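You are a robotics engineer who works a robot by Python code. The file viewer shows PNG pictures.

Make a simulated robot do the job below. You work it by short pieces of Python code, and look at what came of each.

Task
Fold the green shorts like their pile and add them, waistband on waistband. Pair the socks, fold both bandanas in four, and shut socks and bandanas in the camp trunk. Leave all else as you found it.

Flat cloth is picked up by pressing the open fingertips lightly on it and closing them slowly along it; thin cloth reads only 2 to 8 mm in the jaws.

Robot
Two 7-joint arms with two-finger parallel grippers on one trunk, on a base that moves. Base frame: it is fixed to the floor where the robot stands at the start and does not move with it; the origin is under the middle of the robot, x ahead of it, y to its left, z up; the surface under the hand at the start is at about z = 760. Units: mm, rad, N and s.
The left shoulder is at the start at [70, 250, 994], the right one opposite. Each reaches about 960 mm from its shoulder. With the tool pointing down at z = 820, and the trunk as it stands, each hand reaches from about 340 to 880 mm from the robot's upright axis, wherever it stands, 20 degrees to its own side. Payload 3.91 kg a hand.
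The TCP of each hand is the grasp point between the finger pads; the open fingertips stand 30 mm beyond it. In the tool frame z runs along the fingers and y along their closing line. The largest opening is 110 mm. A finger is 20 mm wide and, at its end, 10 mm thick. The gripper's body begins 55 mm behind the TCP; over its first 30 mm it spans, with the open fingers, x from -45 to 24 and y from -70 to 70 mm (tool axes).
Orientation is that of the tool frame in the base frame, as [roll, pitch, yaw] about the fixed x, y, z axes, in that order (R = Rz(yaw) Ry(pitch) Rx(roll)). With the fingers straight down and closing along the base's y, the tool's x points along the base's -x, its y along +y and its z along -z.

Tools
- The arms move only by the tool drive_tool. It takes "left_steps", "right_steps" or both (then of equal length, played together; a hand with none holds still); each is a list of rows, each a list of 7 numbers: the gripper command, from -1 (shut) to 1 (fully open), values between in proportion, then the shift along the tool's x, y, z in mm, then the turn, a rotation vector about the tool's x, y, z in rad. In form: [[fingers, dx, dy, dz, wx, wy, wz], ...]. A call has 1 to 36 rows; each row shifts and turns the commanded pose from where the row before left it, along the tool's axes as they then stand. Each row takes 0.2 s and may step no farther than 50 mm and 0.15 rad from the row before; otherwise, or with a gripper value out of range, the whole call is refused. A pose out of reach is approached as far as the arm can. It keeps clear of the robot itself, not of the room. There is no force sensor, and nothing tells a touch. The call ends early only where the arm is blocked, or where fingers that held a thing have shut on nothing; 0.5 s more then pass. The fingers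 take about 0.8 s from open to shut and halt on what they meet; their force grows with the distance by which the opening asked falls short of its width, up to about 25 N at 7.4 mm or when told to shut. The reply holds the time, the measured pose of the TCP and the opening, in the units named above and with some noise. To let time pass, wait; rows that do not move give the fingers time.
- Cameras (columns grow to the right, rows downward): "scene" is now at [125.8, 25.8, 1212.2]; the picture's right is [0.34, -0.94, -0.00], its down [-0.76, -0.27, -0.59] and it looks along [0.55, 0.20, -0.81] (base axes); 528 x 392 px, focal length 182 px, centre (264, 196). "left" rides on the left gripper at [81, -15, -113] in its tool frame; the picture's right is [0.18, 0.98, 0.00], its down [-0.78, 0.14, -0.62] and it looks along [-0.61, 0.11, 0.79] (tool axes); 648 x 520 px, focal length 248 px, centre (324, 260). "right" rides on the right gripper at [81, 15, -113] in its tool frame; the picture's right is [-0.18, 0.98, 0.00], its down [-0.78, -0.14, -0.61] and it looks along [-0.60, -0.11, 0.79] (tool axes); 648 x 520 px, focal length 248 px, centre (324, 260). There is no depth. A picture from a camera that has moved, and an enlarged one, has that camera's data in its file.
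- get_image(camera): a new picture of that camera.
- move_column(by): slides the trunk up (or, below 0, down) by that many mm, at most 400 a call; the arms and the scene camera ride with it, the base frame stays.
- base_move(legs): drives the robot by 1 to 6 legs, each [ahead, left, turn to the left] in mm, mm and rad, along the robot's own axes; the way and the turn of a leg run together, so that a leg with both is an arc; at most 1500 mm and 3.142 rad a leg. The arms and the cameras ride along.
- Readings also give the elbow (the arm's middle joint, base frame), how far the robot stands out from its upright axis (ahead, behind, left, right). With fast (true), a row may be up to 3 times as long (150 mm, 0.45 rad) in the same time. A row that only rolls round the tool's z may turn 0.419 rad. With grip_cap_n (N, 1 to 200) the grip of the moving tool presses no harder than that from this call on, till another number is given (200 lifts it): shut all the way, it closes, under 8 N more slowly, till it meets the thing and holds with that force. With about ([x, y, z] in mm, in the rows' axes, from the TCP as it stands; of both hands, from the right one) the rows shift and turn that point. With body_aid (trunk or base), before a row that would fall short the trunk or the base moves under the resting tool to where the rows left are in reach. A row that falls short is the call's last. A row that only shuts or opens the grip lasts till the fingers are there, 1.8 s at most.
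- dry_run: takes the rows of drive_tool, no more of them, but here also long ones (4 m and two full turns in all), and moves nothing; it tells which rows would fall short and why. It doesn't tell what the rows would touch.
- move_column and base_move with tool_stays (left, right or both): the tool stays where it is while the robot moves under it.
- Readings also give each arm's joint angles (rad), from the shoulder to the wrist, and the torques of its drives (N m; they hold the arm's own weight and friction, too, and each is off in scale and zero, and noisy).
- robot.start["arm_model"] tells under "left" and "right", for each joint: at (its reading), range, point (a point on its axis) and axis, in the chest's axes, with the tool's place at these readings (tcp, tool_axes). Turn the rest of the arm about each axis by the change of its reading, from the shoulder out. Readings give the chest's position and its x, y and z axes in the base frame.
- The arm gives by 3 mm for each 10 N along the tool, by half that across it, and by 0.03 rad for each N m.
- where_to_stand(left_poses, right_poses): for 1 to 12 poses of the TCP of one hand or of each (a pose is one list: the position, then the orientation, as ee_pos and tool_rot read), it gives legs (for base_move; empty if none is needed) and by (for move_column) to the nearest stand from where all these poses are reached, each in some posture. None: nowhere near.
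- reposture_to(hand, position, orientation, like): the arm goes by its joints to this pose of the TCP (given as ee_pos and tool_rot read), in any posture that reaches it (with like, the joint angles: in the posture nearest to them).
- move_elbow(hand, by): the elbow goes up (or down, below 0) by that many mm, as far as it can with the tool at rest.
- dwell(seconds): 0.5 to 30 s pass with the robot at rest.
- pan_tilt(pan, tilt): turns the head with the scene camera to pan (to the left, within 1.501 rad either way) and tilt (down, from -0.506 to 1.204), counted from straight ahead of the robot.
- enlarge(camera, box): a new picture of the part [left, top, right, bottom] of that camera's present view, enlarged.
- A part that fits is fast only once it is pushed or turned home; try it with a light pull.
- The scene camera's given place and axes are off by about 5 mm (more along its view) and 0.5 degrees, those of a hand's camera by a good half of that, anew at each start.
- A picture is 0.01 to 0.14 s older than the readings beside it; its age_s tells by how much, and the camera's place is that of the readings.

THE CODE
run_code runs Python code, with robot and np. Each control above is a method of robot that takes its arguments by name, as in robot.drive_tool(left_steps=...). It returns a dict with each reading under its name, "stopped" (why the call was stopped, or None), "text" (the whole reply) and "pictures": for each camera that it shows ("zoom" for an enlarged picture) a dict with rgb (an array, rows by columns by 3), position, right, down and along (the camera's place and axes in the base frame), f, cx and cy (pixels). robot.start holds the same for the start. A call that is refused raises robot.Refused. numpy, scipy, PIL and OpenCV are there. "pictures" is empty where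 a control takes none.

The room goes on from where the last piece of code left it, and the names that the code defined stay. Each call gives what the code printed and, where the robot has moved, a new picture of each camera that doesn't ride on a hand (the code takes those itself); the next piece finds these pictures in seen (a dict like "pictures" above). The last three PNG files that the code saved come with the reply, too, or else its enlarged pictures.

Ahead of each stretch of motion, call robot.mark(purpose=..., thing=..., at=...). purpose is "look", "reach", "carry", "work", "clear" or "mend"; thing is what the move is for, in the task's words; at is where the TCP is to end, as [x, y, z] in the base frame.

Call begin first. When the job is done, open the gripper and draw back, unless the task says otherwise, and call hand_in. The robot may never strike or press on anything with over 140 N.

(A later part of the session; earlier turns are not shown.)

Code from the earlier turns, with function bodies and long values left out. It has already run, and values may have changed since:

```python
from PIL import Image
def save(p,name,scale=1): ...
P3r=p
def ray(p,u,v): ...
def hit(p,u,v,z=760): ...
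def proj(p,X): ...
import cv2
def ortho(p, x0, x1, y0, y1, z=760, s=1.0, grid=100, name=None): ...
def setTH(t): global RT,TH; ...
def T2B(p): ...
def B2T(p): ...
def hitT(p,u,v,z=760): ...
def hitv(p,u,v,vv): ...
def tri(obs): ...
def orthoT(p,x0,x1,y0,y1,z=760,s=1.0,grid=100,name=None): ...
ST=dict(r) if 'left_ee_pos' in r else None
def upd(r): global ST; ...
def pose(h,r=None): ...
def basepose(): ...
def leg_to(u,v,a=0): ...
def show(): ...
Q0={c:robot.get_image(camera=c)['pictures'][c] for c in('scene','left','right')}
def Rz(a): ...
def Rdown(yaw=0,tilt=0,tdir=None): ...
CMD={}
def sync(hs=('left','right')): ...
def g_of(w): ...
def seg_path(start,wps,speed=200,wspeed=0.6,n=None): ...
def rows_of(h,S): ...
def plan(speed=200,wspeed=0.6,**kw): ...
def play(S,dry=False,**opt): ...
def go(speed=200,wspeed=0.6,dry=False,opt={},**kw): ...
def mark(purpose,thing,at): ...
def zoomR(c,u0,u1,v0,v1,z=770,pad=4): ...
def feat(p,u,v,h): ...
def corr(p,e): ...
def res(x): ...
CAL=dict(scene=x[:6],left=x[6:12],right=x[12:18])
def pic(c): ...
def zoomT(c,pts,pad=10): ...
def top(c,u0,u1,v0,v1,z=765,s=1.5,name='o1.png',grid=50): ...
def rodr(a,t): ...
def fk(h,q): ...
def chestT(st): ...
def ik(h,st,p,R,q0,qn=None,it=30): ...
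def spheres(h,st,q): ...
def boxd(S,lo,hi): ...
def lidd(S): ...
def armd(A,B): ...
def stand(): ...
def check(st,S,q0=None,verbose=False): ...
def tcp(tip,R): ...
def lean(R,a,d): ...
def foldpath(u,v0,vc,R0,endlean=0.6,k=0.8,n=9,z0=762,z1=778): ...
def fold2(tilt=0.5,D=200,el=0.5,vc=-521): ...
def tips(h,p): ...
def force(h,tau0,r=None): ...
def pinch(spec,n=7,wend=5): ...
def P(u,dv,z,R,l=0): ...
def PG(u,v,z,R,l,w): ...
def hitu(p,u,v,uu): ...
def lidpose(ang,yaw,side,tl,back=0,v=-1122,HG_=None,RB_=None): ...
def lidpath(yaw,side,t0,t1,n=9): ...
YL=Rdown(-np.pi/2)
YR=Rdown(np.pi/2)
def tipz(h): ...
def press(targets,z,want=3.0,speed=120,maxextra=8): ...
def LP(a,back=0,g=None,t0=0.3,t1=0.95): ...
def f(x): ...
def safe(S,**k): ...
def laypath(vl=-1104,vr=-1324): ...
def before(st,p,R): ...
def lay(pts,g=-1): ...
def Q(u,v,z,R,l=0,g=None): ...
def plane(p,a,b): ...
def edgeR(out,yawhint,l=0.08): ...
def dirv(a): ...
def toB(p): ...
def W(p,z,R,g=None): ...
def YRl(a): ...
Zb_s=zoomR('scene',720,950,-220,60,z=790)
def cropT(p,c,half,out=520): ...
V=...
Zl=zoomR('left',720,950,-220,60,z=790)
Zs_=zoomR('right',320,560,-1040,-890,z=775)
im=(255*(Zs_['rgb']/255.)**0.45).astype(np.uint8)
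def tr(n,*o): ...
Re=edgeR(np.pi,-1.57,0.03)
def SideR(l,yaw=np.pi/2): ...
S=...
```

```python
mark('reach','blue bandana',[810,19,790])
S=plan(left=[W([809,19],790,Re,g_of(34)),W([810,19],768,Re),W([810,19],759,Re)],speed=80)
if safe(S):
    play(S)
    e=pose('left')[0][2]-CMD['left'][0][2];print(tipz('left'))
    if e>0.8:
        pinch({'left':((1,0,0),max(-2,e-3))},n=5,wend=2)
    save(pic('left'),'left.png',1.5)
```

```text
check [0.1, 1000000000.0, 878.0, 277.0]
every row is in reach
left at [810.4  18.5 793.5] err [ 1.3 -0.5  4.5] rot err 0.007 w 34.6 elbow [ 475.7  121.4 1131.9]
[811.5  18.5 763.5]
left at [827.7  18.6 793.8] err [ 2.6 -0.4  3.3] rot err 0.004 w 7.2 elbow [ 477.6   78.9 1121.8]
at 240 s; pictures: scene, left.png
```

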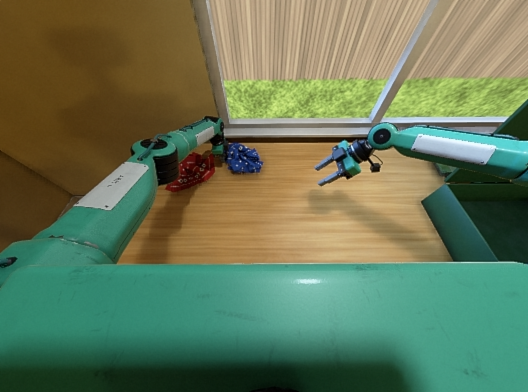

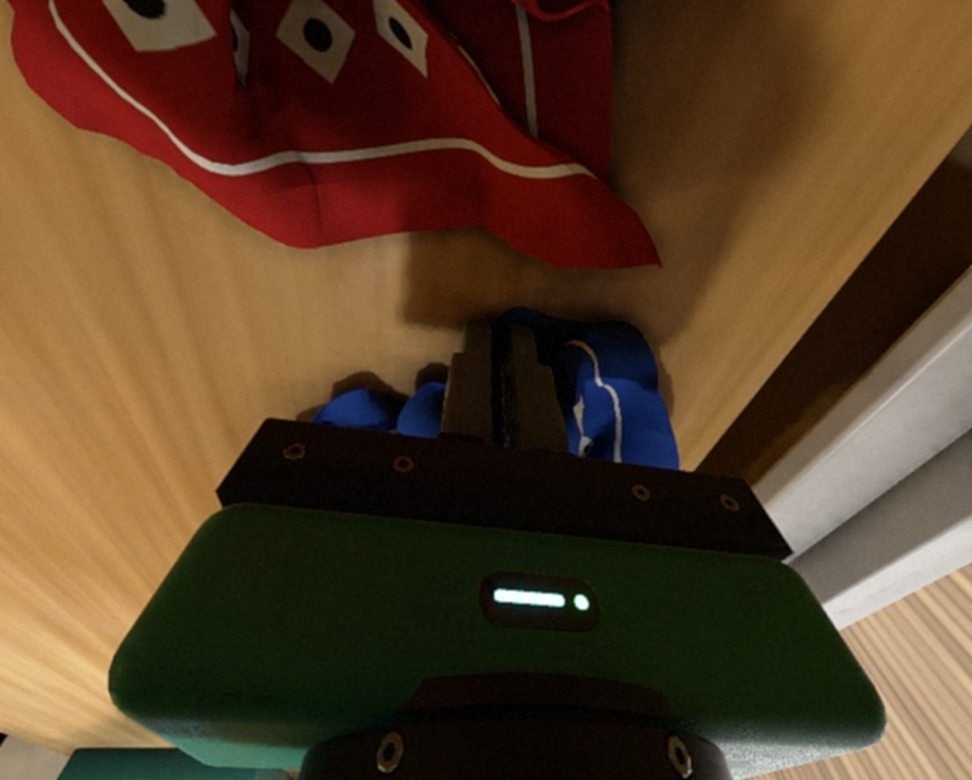

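```python
mark('work','blue bandana',[600,-90,1330])
S=plan(left=[W([805,5],850,YL),W([750,-50],1050,lean(YL,0.15,0)),W([620,-90],1310,lean(YL,0.65,0))],speed=170)
if safe(S):
    play(S)
    save(pic('left'),'left.png',1.2);save(pic('right'),'right.png',1.5)
    Zc=zoomT('scene',[(620,80,1320),(620,-260,1320),(560,80,740),(560,-260,740)]);save(Zc,'z1.png',2)
```

```text
check [0.5, 1000000000.0, 771.0, 250.0]
every row is in reach
left at [ 600.9  -90.7 1334.4] err [-0.9 -0.7  0.5] rot err 0.004 w 1.9 elbow [ 368.5  261.6 1454.8]
at 246 s; pictures: scene, left.png, right.png, z1.png
```

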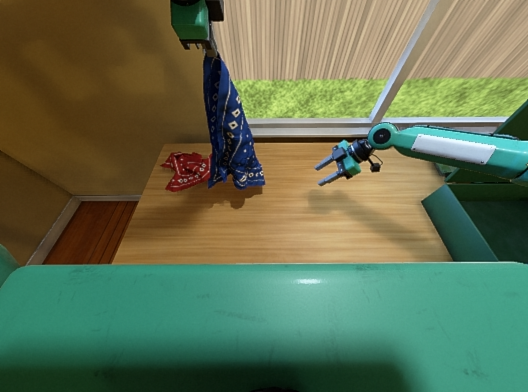

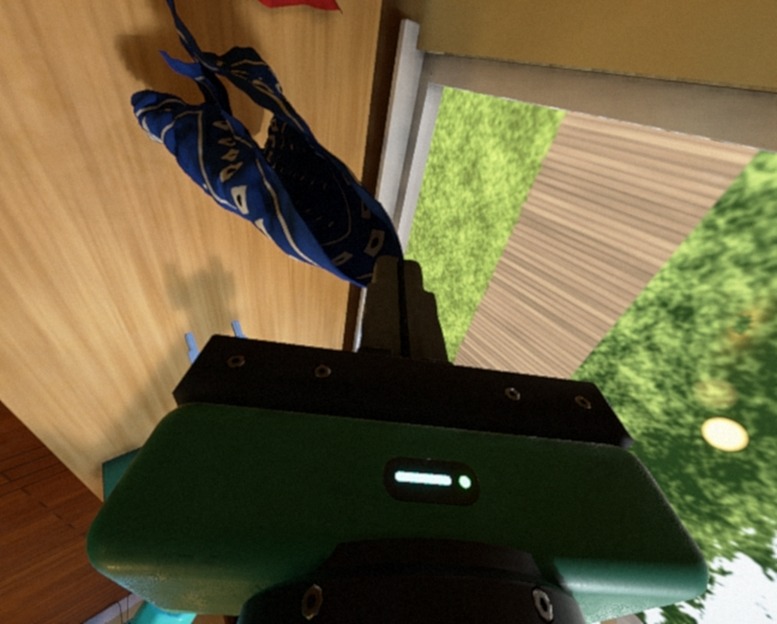

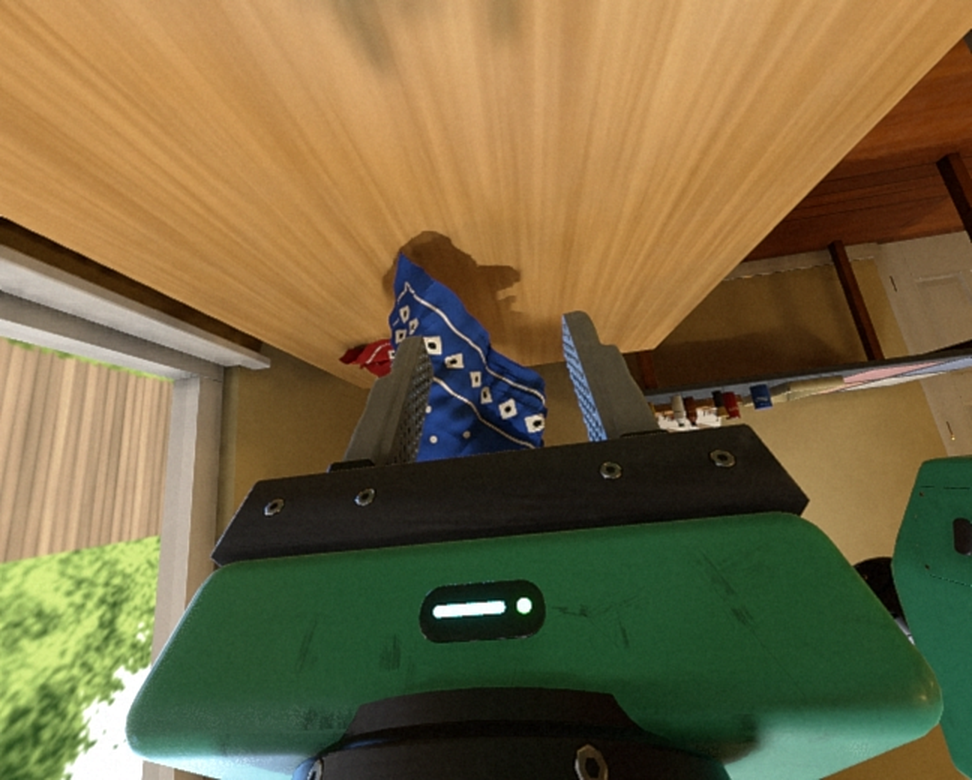

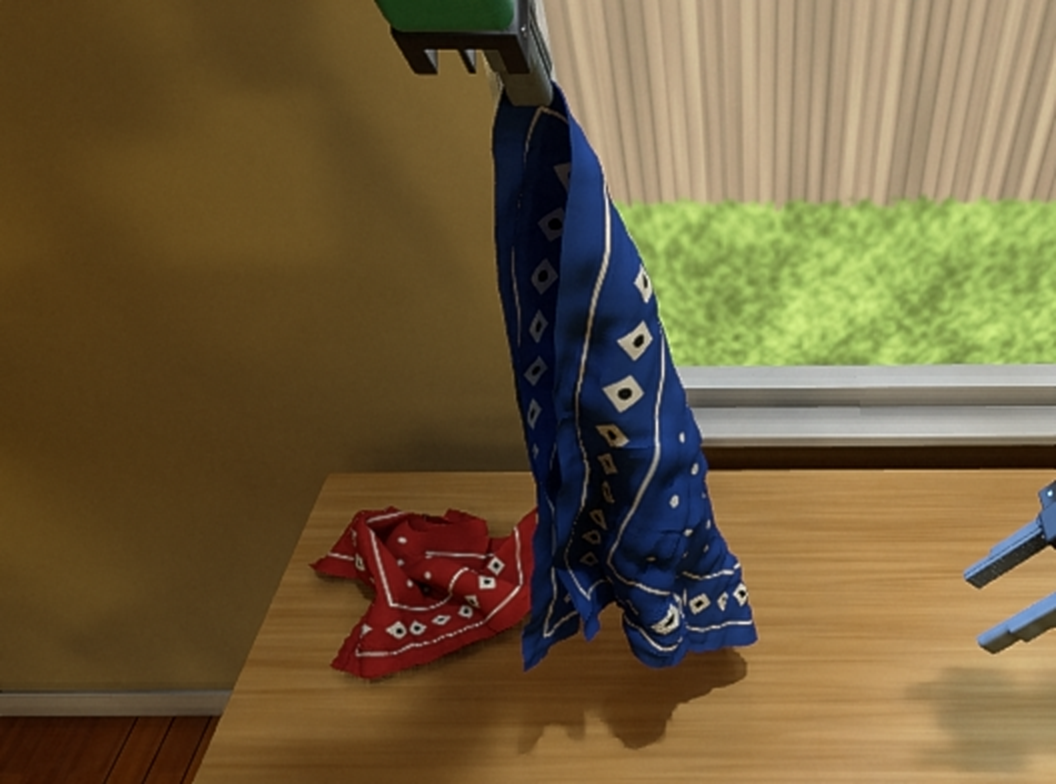

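```python
def enl(c,box): return corr(robot.enlarge(camera=c,box=box)['pictures']['zoom'],CAL[c])
Za=enl('scene',[190,130,278,196]);save(Za,'z1.png',2)
Zl=enl('left',[70,0,290,176]);save(Zl,'z2.png',1.5)
print(ST['t'])
```

```text
244.4
at 250 s; pictures: z1.png, z2.png
```

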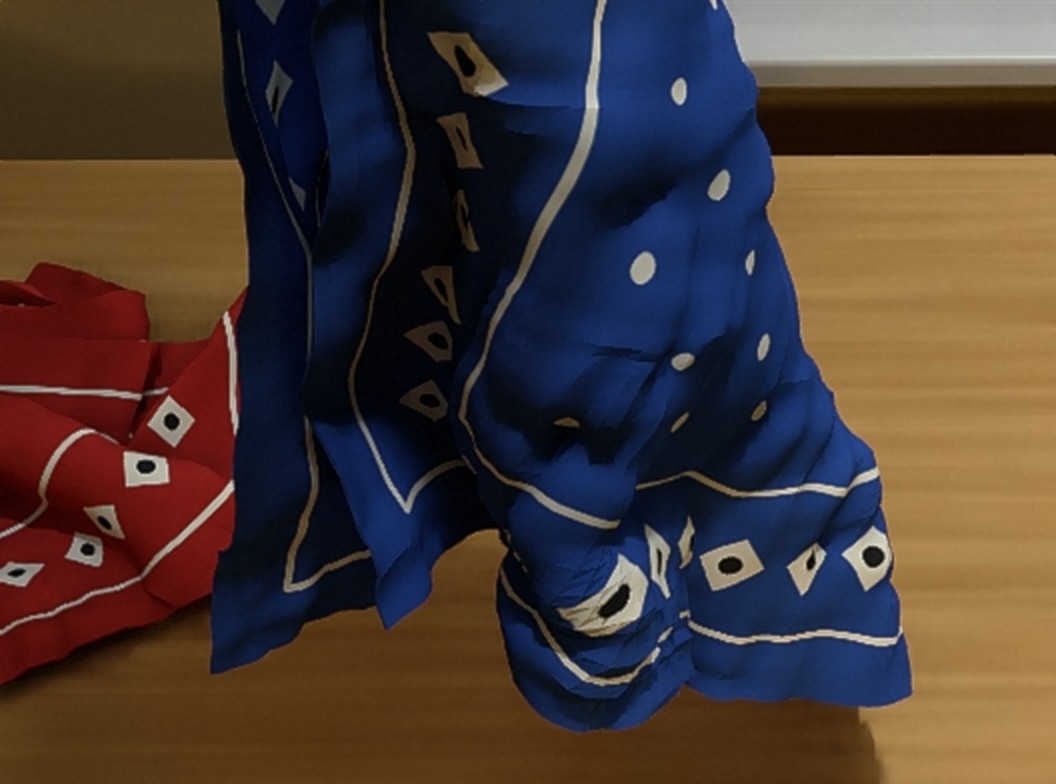

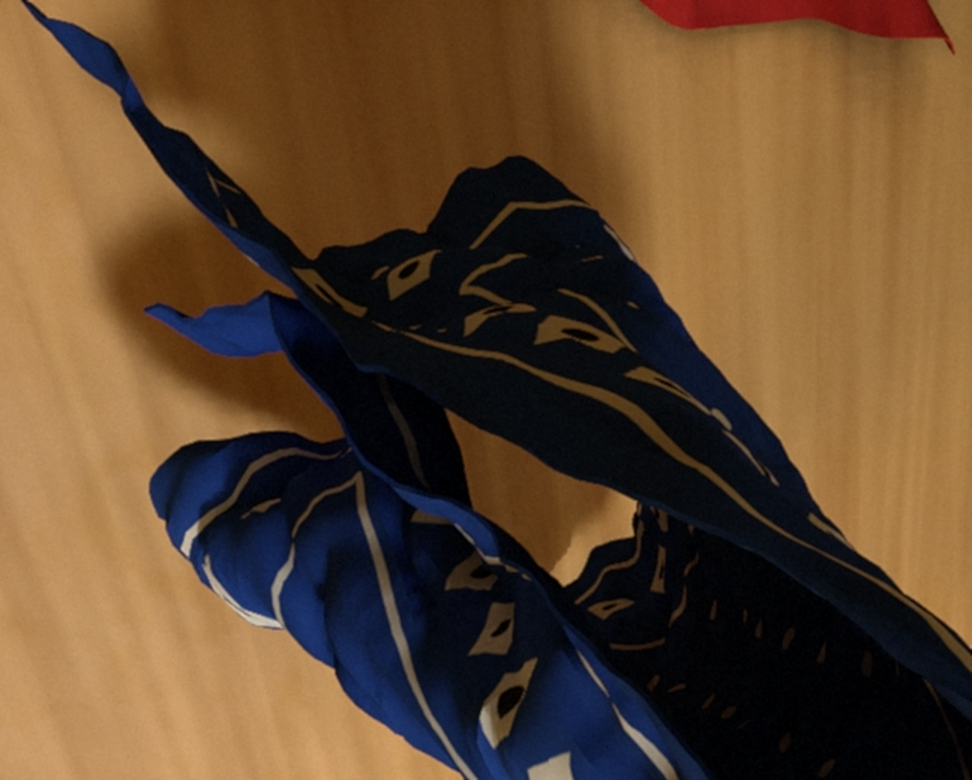

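```python
S1=tr('S1',(Za,106,336),(Zl,22/1.5,0))
S2=tr('S2',(Za,194,314.5),(Zl,146/1.5,310/1.5))
pr=pic('right')
B=tr('bottom',(Za,456,348),(pr,401/1.5,252/1.5))
t=tipz('left');print(t,np.linalg.norm(S1-t),np.linalg.norm(S2-t),np.linalg.norm(B-t))
tr('S1 edge lower',(Za,149,313),(Zl,125/1.5,100/1.5))
tr('bulge',(Za,295,365),(Zl,150/1.5,490/1.5))
```

```text
S1 [532.3   5.2 941. ] 7.2
S2 [537.5 -51.8 956.7] 11.3
bottom [ 652.7 -202.2  773.8] 14.8
[ 619.1  -90.6 1310.5] 391.5044505904583 365.2039037265609 549.2709402092877
S1 edge lower [549.6 -13.4 938. ] 7.6
bulge [ 528.  -105.2  915.8] 4.4
at 250 s; pictures: none, as the robot has not moved
```

```python
Rg=SideR(0.95,-0.25)
pre=S2+[5,0,8]-Rg[:,2]*75
mark('reach','blue bandana',tcp(S2,Rg))
S=plan(right=[W([470,-250],990,SideR(0.7,0.75)),(tcp(pre,Rg),Rg,g_of(48))],speed=200,wspeed=0.7)
Sb=dict(S);Sb['left']=[(*CMD['left'],-1)]*len(S['right'])
if safe(Sb):
    play(S)
    pr=pic('right');save(pr,'right.png',1.5)
    Zr=zoomT('right',[S2+[0,70,70],S2+[0,-70,-50],S2+[0,70,-50],S2+[0,-70,70]]);save(Zr,'z2.png',1.5)
    Za=enl('scene',[190,130,278,196]);save(Za,'z1.png',2)
    Zl=enl('left',[70,0,290,176])
    print(proj(Zr,T2B(S2))*1.5)
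```

```text
check [0.6, 116.0, 218.0, 84.0]
every row is in reach
right at [ 459.3  -31.  1025.9] err [-0.5 -0.3  0.2] rot err 0.002 w 48.5 elbow [ 474.8 -312.  1224. ]
[445.4 387.1]
at 255 s; pictures: scene, right.png, z2.png, z1.png
```

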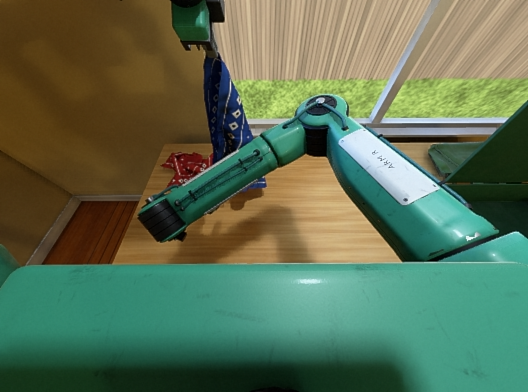

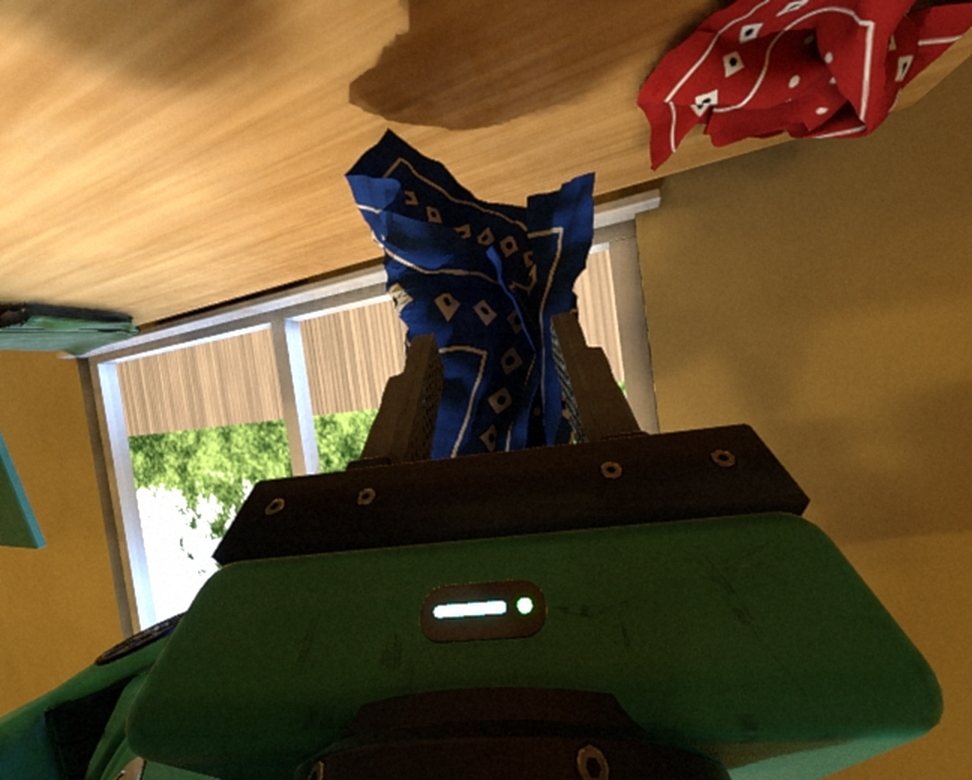

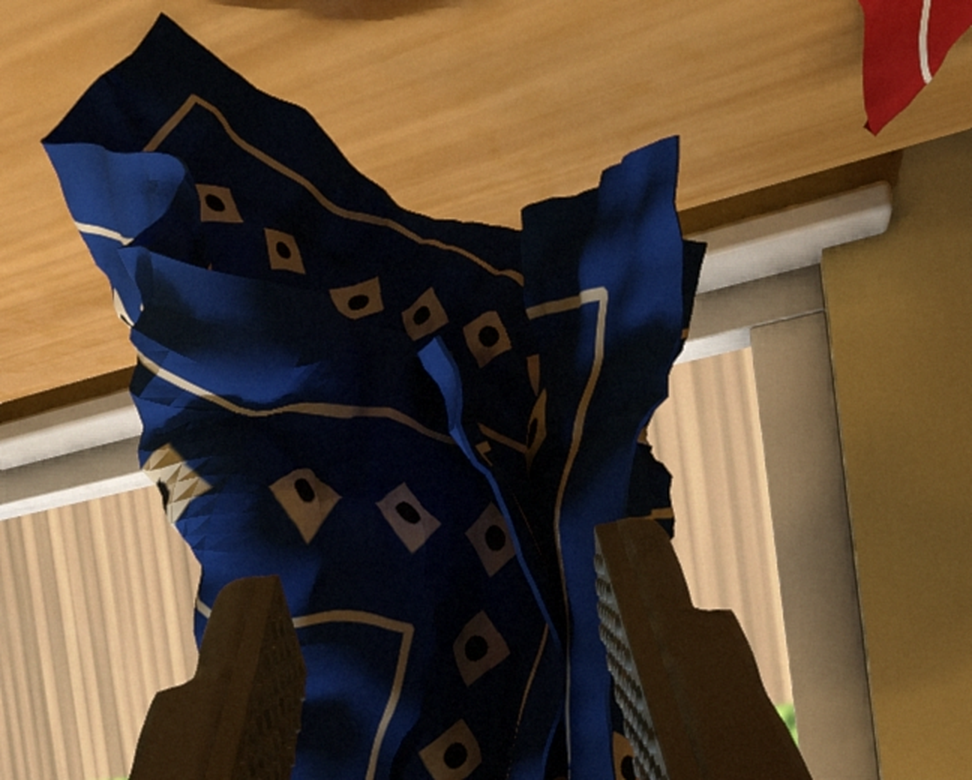

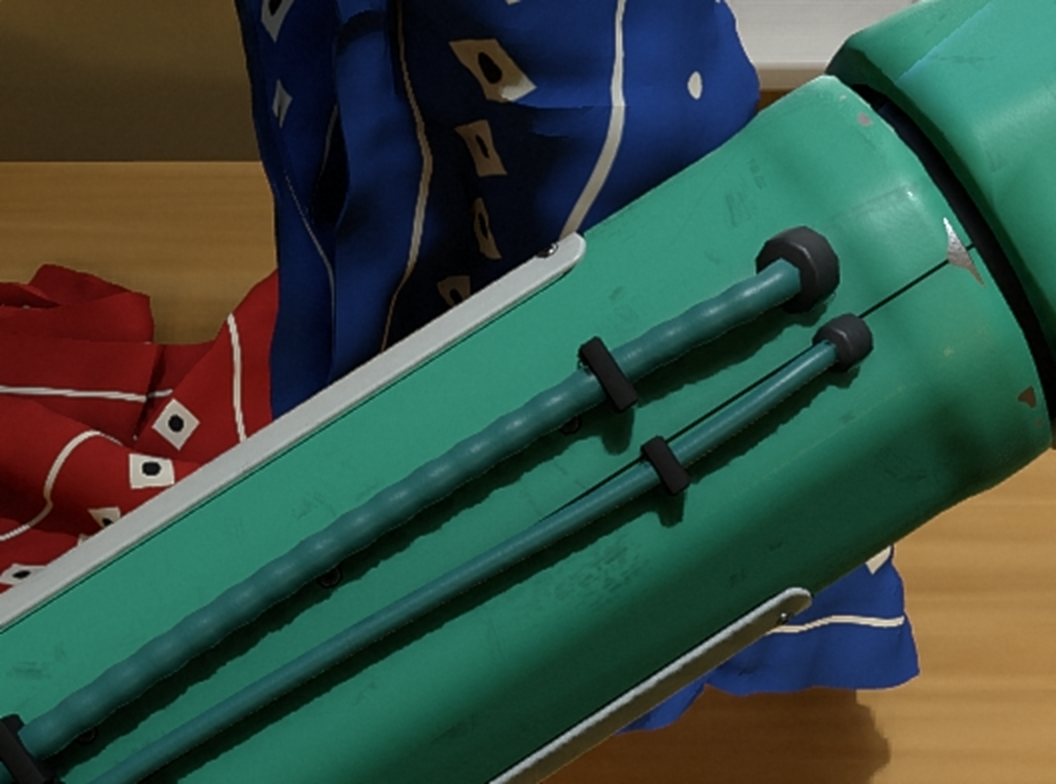

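```python
upd(robot.dwell(seconds=4))
Zr=zoomT('right',[S2+[0,70,70],S2+[0,-70,-50],S2+[0,70,-50],S2+[0,-70,70]])
Zl=enl('left',[70,0,290,176])
Zr2=zoomT('right',[S2+[0,70,70],S2+[0,-70,-50],S2+[0,70,-50],S2+[0,-70,70]])
g=lambda Z:(255*(Z['rgb']/255.)**0.6).astype(np.uint8)
Image.fromarray(np.hstack([g(Zr),g(Zr2)])).save('z1.png');Image.fromarray(g(Zl)).resize((972,780)).save('z2.png')
```

```text
at 259 s; pictures: scene, z1.png, z2.png
```

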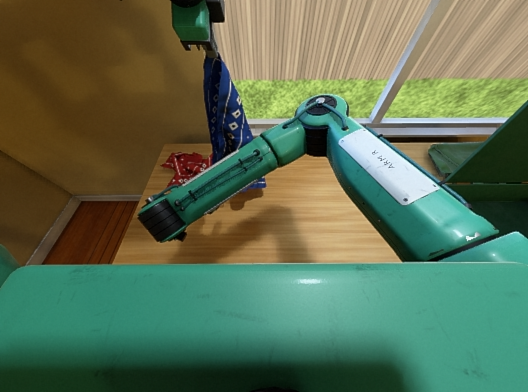

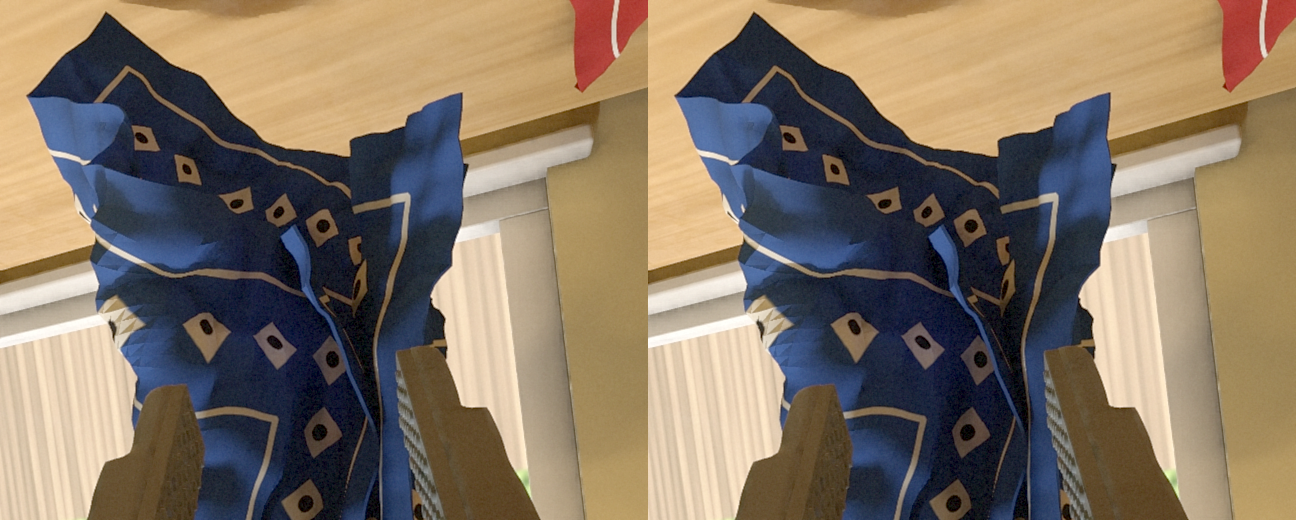

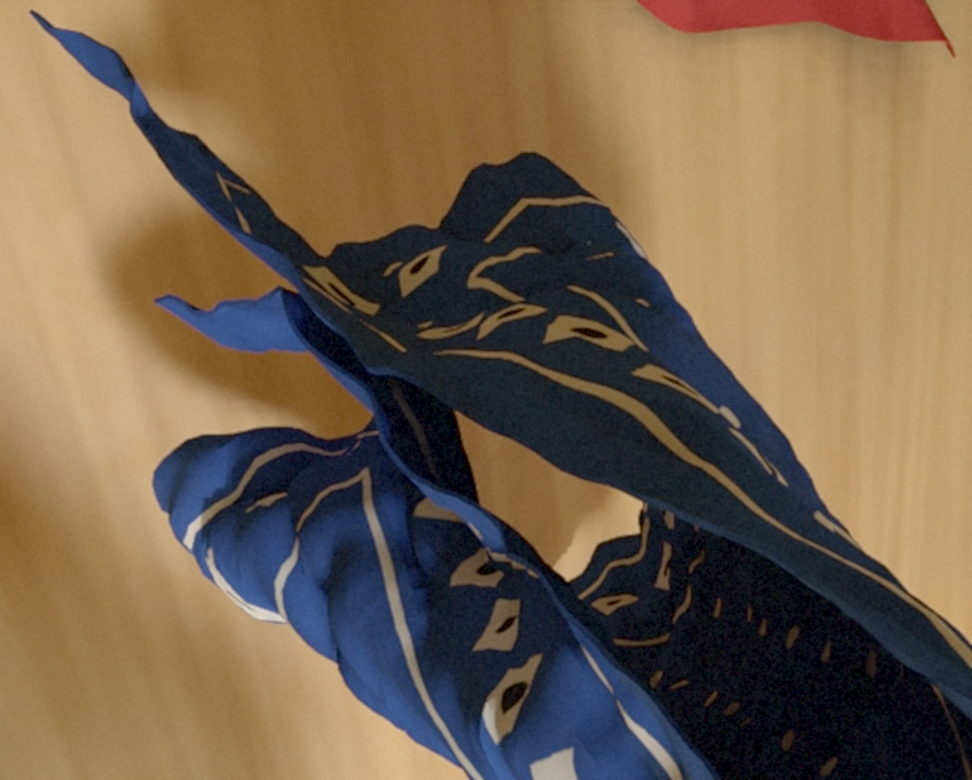

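```python
S2=tr('S2',(Zr,287,230),(Zl,158/1.5,300/1.5));S1=tr('S1',(Zr,462,93),(Zl,32/1.5,12/1.5))
x,R=pose('right')
E=tr('E1 pt',(Zr,345,365),(Zl,285/1.5,290/1.5));E2=tr('E1 pt',(Zr,310,290),(Zl,220/1.5,335/1.5))
for n,p in(('S2',S2),('S1',S1),('E',E),('E2',E2)):print(n,R.T@(p-x))
```

```text
S2 [542.3 -53.9 944.8] 4.0
S1 [534.4   4.4 922.3] 4.0
E1 pt [567.7 -45.  989.1] 8.4
E1 pt [554.  -55.3 963. ] 4.8
S2 [ 15.8  -2.1 117.2]
S1 [ 46.9  52.5 112.4]
E [-33.3  12.8 109.7]
E2 [ -5.8  -0.6 116.1]
at 259 s; pictures: none, as the robot has not moved
```

```python
x,R=pose('right');tgt=x+R@np.array([2,0,112])
mark('reach','blue bandana',tgt)
go(right=[(tgt,CMD['right'][1],g_of(38))],speed=100)
play({'right':[(*CMD['right'],g_of(w)) for w in(24,10,0,0,0)]})
save(enl('right',[220,100,450,290]),'z1.png',1.5);save(enl('left',[70,0,290,176]),'z2.png',1.5)
```

```text
right at [546.1 -54.1 959. ] err [-0.4 -1.3 -0. ] rot err 0.005 w 35.5 elbow [ 485.4 -345.9 1213. ]
right at [545.6 -53.9 958.7] err [-0.9 -1.1 -0.3] rot err 0.004 w 2.2 elbow [ 485.4 -345.9 1213. ]
at 268 s; pictures: scene, z1.png, z2.png
```

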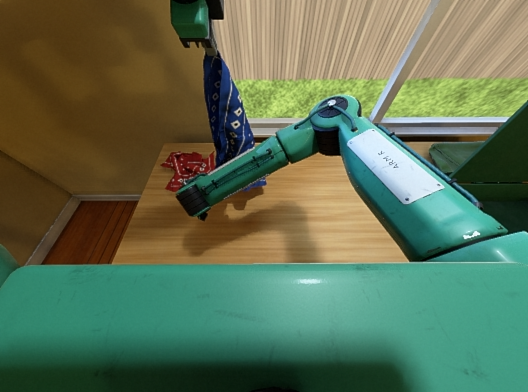

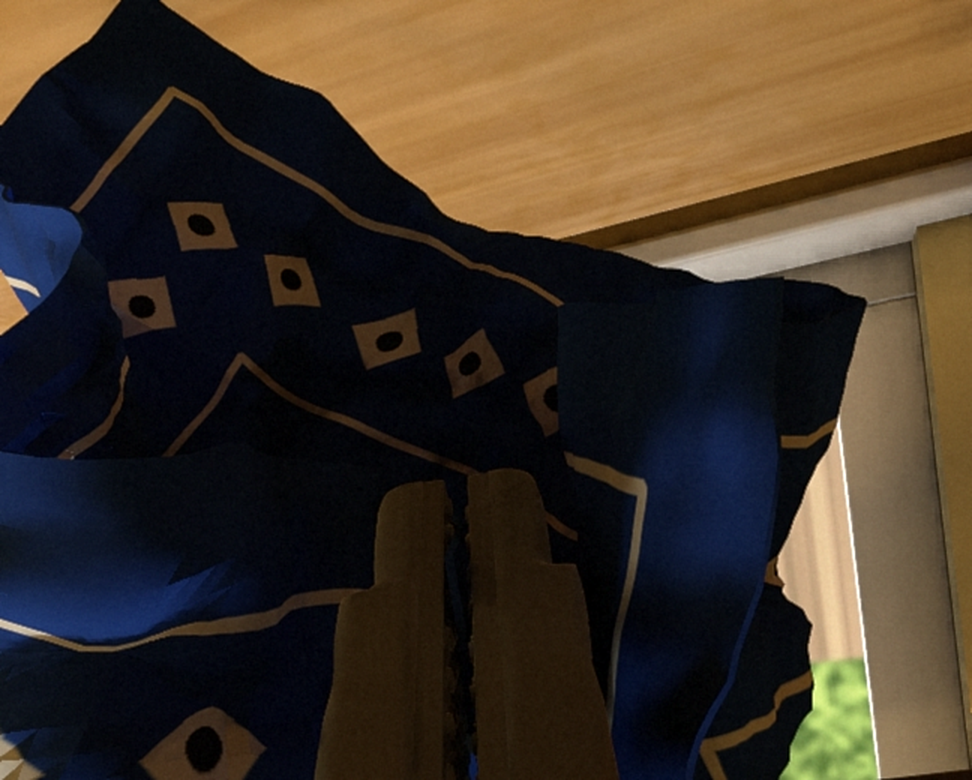

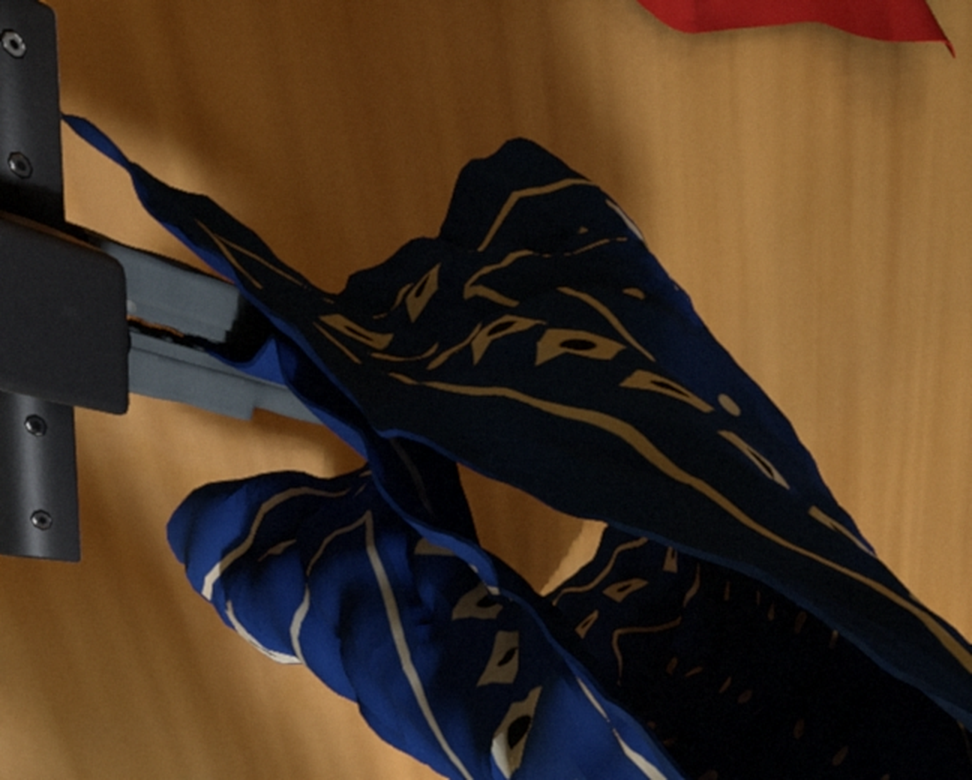

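```python
mark('work','blue bandana',[470,-380,1255])
S=plan(left=[W([590,-65],1300,lean(YL,0.6,0)),W([530,-35],1265,lean(YL,0.5,0)),W([480,-20],1230,lean(YL,0.45,0))],
       right=[W([500,-170],1010,SideR(0.75,0.35)),W([475,-320],1130,lean(Rdown(1.1),0.55,0.3)),W([480,-378],1230,lean(YR,0.45,0))],speed=170,wspeed=0.6)
d=[np.linalg.norm(a[0]+30*a[1][:,2]-b[0]-30*b[1][:,2]) for a,b in zip(S['left'],S['right'])];print(np.round(d))
if max(d)<380 and safe(S):
    play(S)
    save(pic('left'),'left.png',1.2);save(pic('right'),'right.png',1.2)
    Zc=zoomT('scene',[(480,40,1270),(480,-440,1270),(450,40,760),(450,-440,760)]);save(Zc,'z1.png',2)
```

```text
[367. 354. 343. 333. 324. 315. 308. 304. 303. 305. 309. 314. 320. 327.
 334. 343. 353. 358.]
check [1.0, 179.0, 231.0, 132.0]
every row is in reach
left at [ 465.3  -20.9 1257.5] err [-1.6 -0.9  0.5] rot err 0.004 w 1.9 elbow [ 313.7  344.5 1415.1]
right at [ 465.7 -378.8 1257.4] err [-1.3 -0.8  0.4] rot err 0.005 w 2.2 elbow [ 275.4 -730.5 1478.9]
at 274 s; pictures: scene, left.png, right.png, z1.png
```

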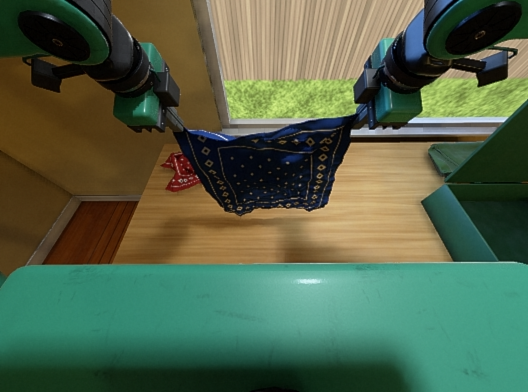

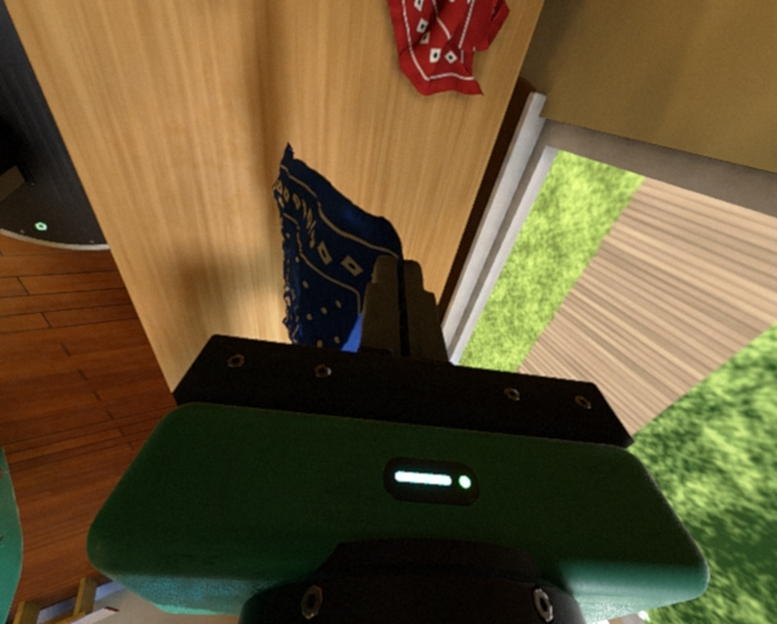

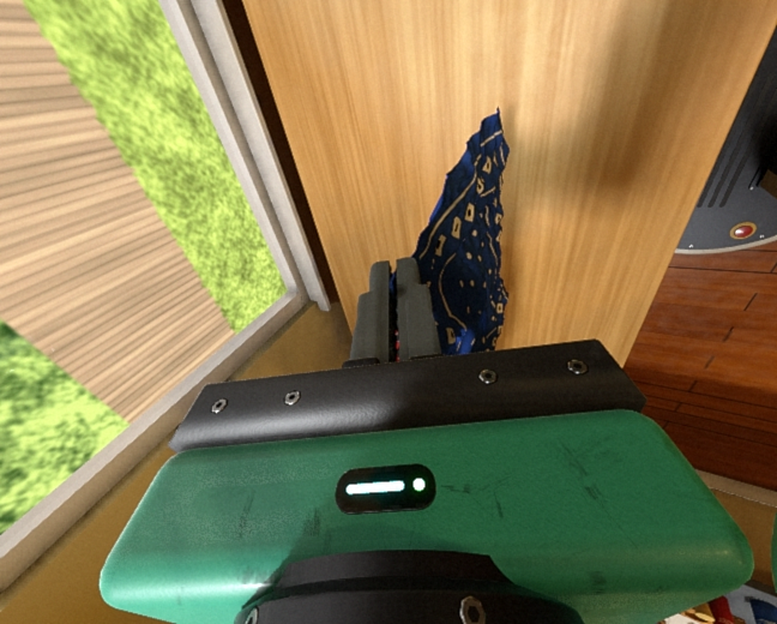

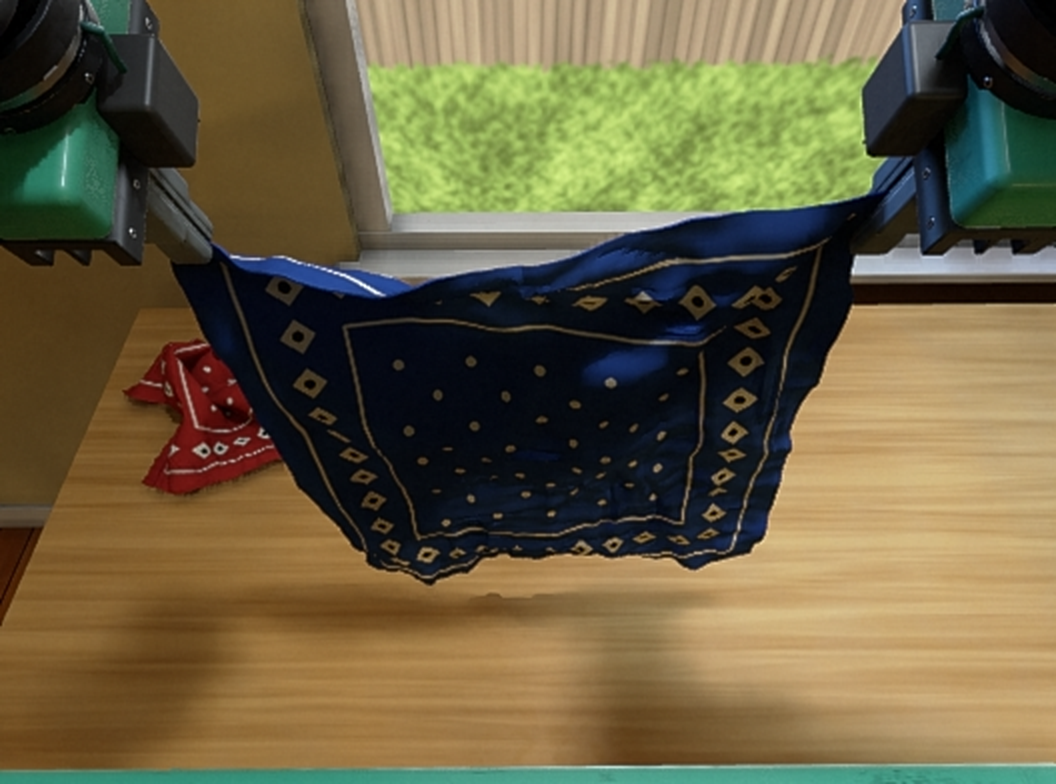

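```python
pl=pic('left');pr=pic('right');Zc=zoomT('scene',[(480,40,1270),(480,-440,1270),(450,40,760),(450,-440,760)])
save(Zc,'z1.png',2);save(enl('left',[190,90,410,300]),'z2.png',1.2);save(enl('right',[290,70,490,300]),'z3.png',1.2)
a=tr('BL',(Zc,368/2,562/2),(pl,290/1.2,143/1.2));b=tr('BR',(Zc,764/2,537/2),(pr,499/1.2,107/1.2));print(np.linalg.norm(a-b))
print(hitu(Zc,345/2,325/2,480),hitu(Zc,703/2,345/2,480),hitu(Zc,417/2,536/2,480),hitu(Zc,684/2,521/2,480))
```

```text
BL [502.  -35.6 826.6] 1.8
BR [ 486.1 -420.3  900.3] 1.8
392.0043095283105
[ 480.   -87.5 1167.2] [ 480.  -311.6 1148.5] [480.  -97.6 911.1] [ 480.  -339.9  935.3]
at 275 s; pictures: z1.png, z2.png, z3.png
```

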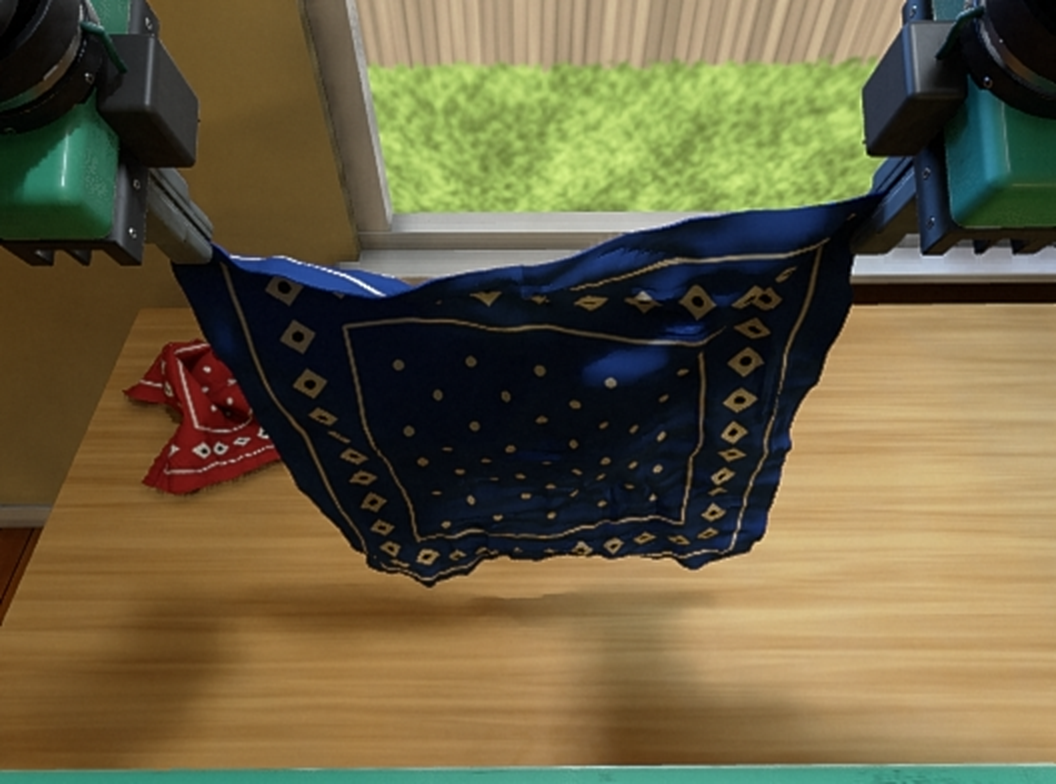

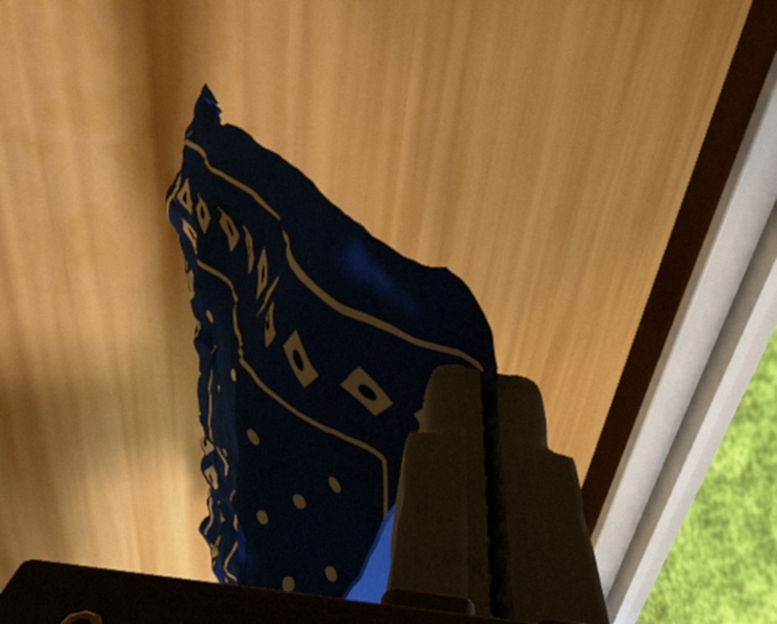

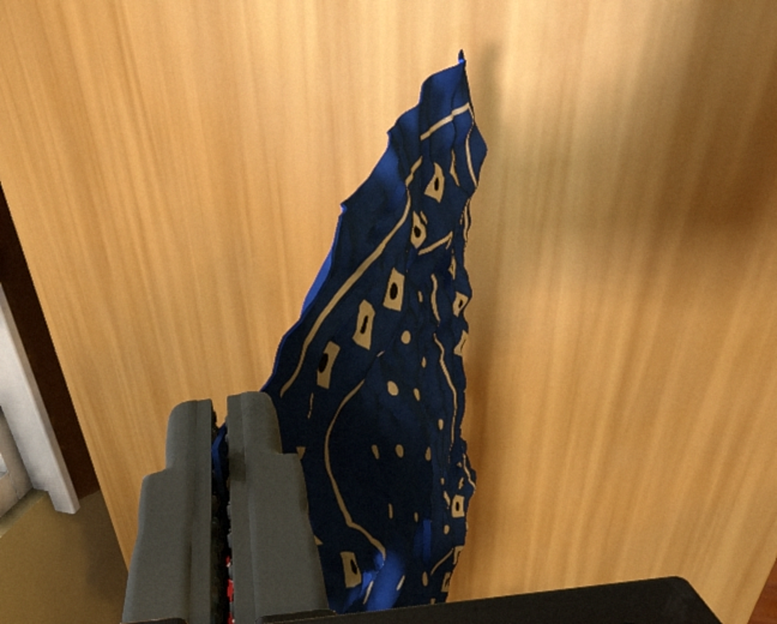

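```python
vl,vr=-14,-386
def lay(pts,g=None): return dict(left=[Q(u,vl,z,YL,l,g) for u,z,l in pts],right=[Q(u,vr,z,YR,l,g) for u,z,l in pts])
mark('work','blue bandana',[600,-386,965])
S=plan(speed=140,**lay([(380,1200,0.4),(345,1160,0.3),(395,1115,0.2),(490,1035,0.1),(605,935,0)]))
if safe(S):
    play(S)
    top('scene',280,800,-500,100,z=761,s=2);save(pic('left'),'left.png',1.2);save(pic('right'),'right.png',1.2)
```

```text
check [71.1, 257.0, 217.0, 109.0]
left hand would fall short: row 4, 5, 6 (row 4: joint 4 at its end (1 is at the shoulder); short by 24.0 mm and 0.017 rad; another posture of the arm reaches the last pose; with body_aid the robot looks for a place from which the rows are in reach)
right hand would fall short: row 4, 5, 6 (row 4: joint 4 at its end (1 is at the shoulder); short by 24.0 mm and 0.017 rad; another posture of the arm reaches the last pose; with body_aid the robot looks for a place from which the rows are in reach)
at 275 s; pictures: scene
```

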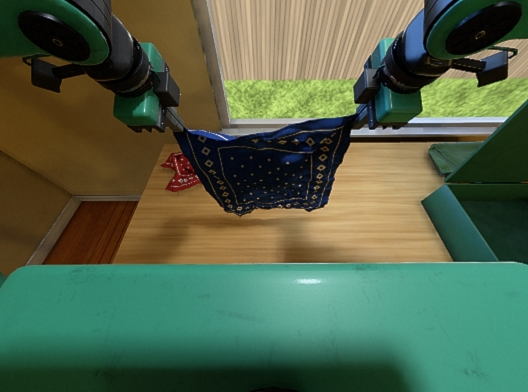

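```python
mark('work','blue bandana',[690,-386,965])
S=plan(speed=140,**lay([(445,1195,0.3),(435,1160,0.2),(485,1115,0.1),(580,1035,0.05),(695,935,0)]))
if safe(S):
    play(S)
    top('scene',330,850,-500,100,z=761,s=2);save(pic('left'),'left.png',1.2);save(pic('right'),'right.png',1.2)
```

```text
check [0.4, 260.0, 220.0, 156.0]
every row is in reach
left at [695.5 -14.5 965.4] err [ 0.5 -0.5  0.4] rot err 0.004 w 1.9 elbow [ 448.   245.4 1266.1]
right at [ 694.1 -387.3  964.5] err [-0.9 -1.3 -0.5] rot err 0.002 w 2.2 elbow [ 455.5 -626.8 1317.2]
at 279 s; pictures: scene, o1.png, left.png, right.png
```

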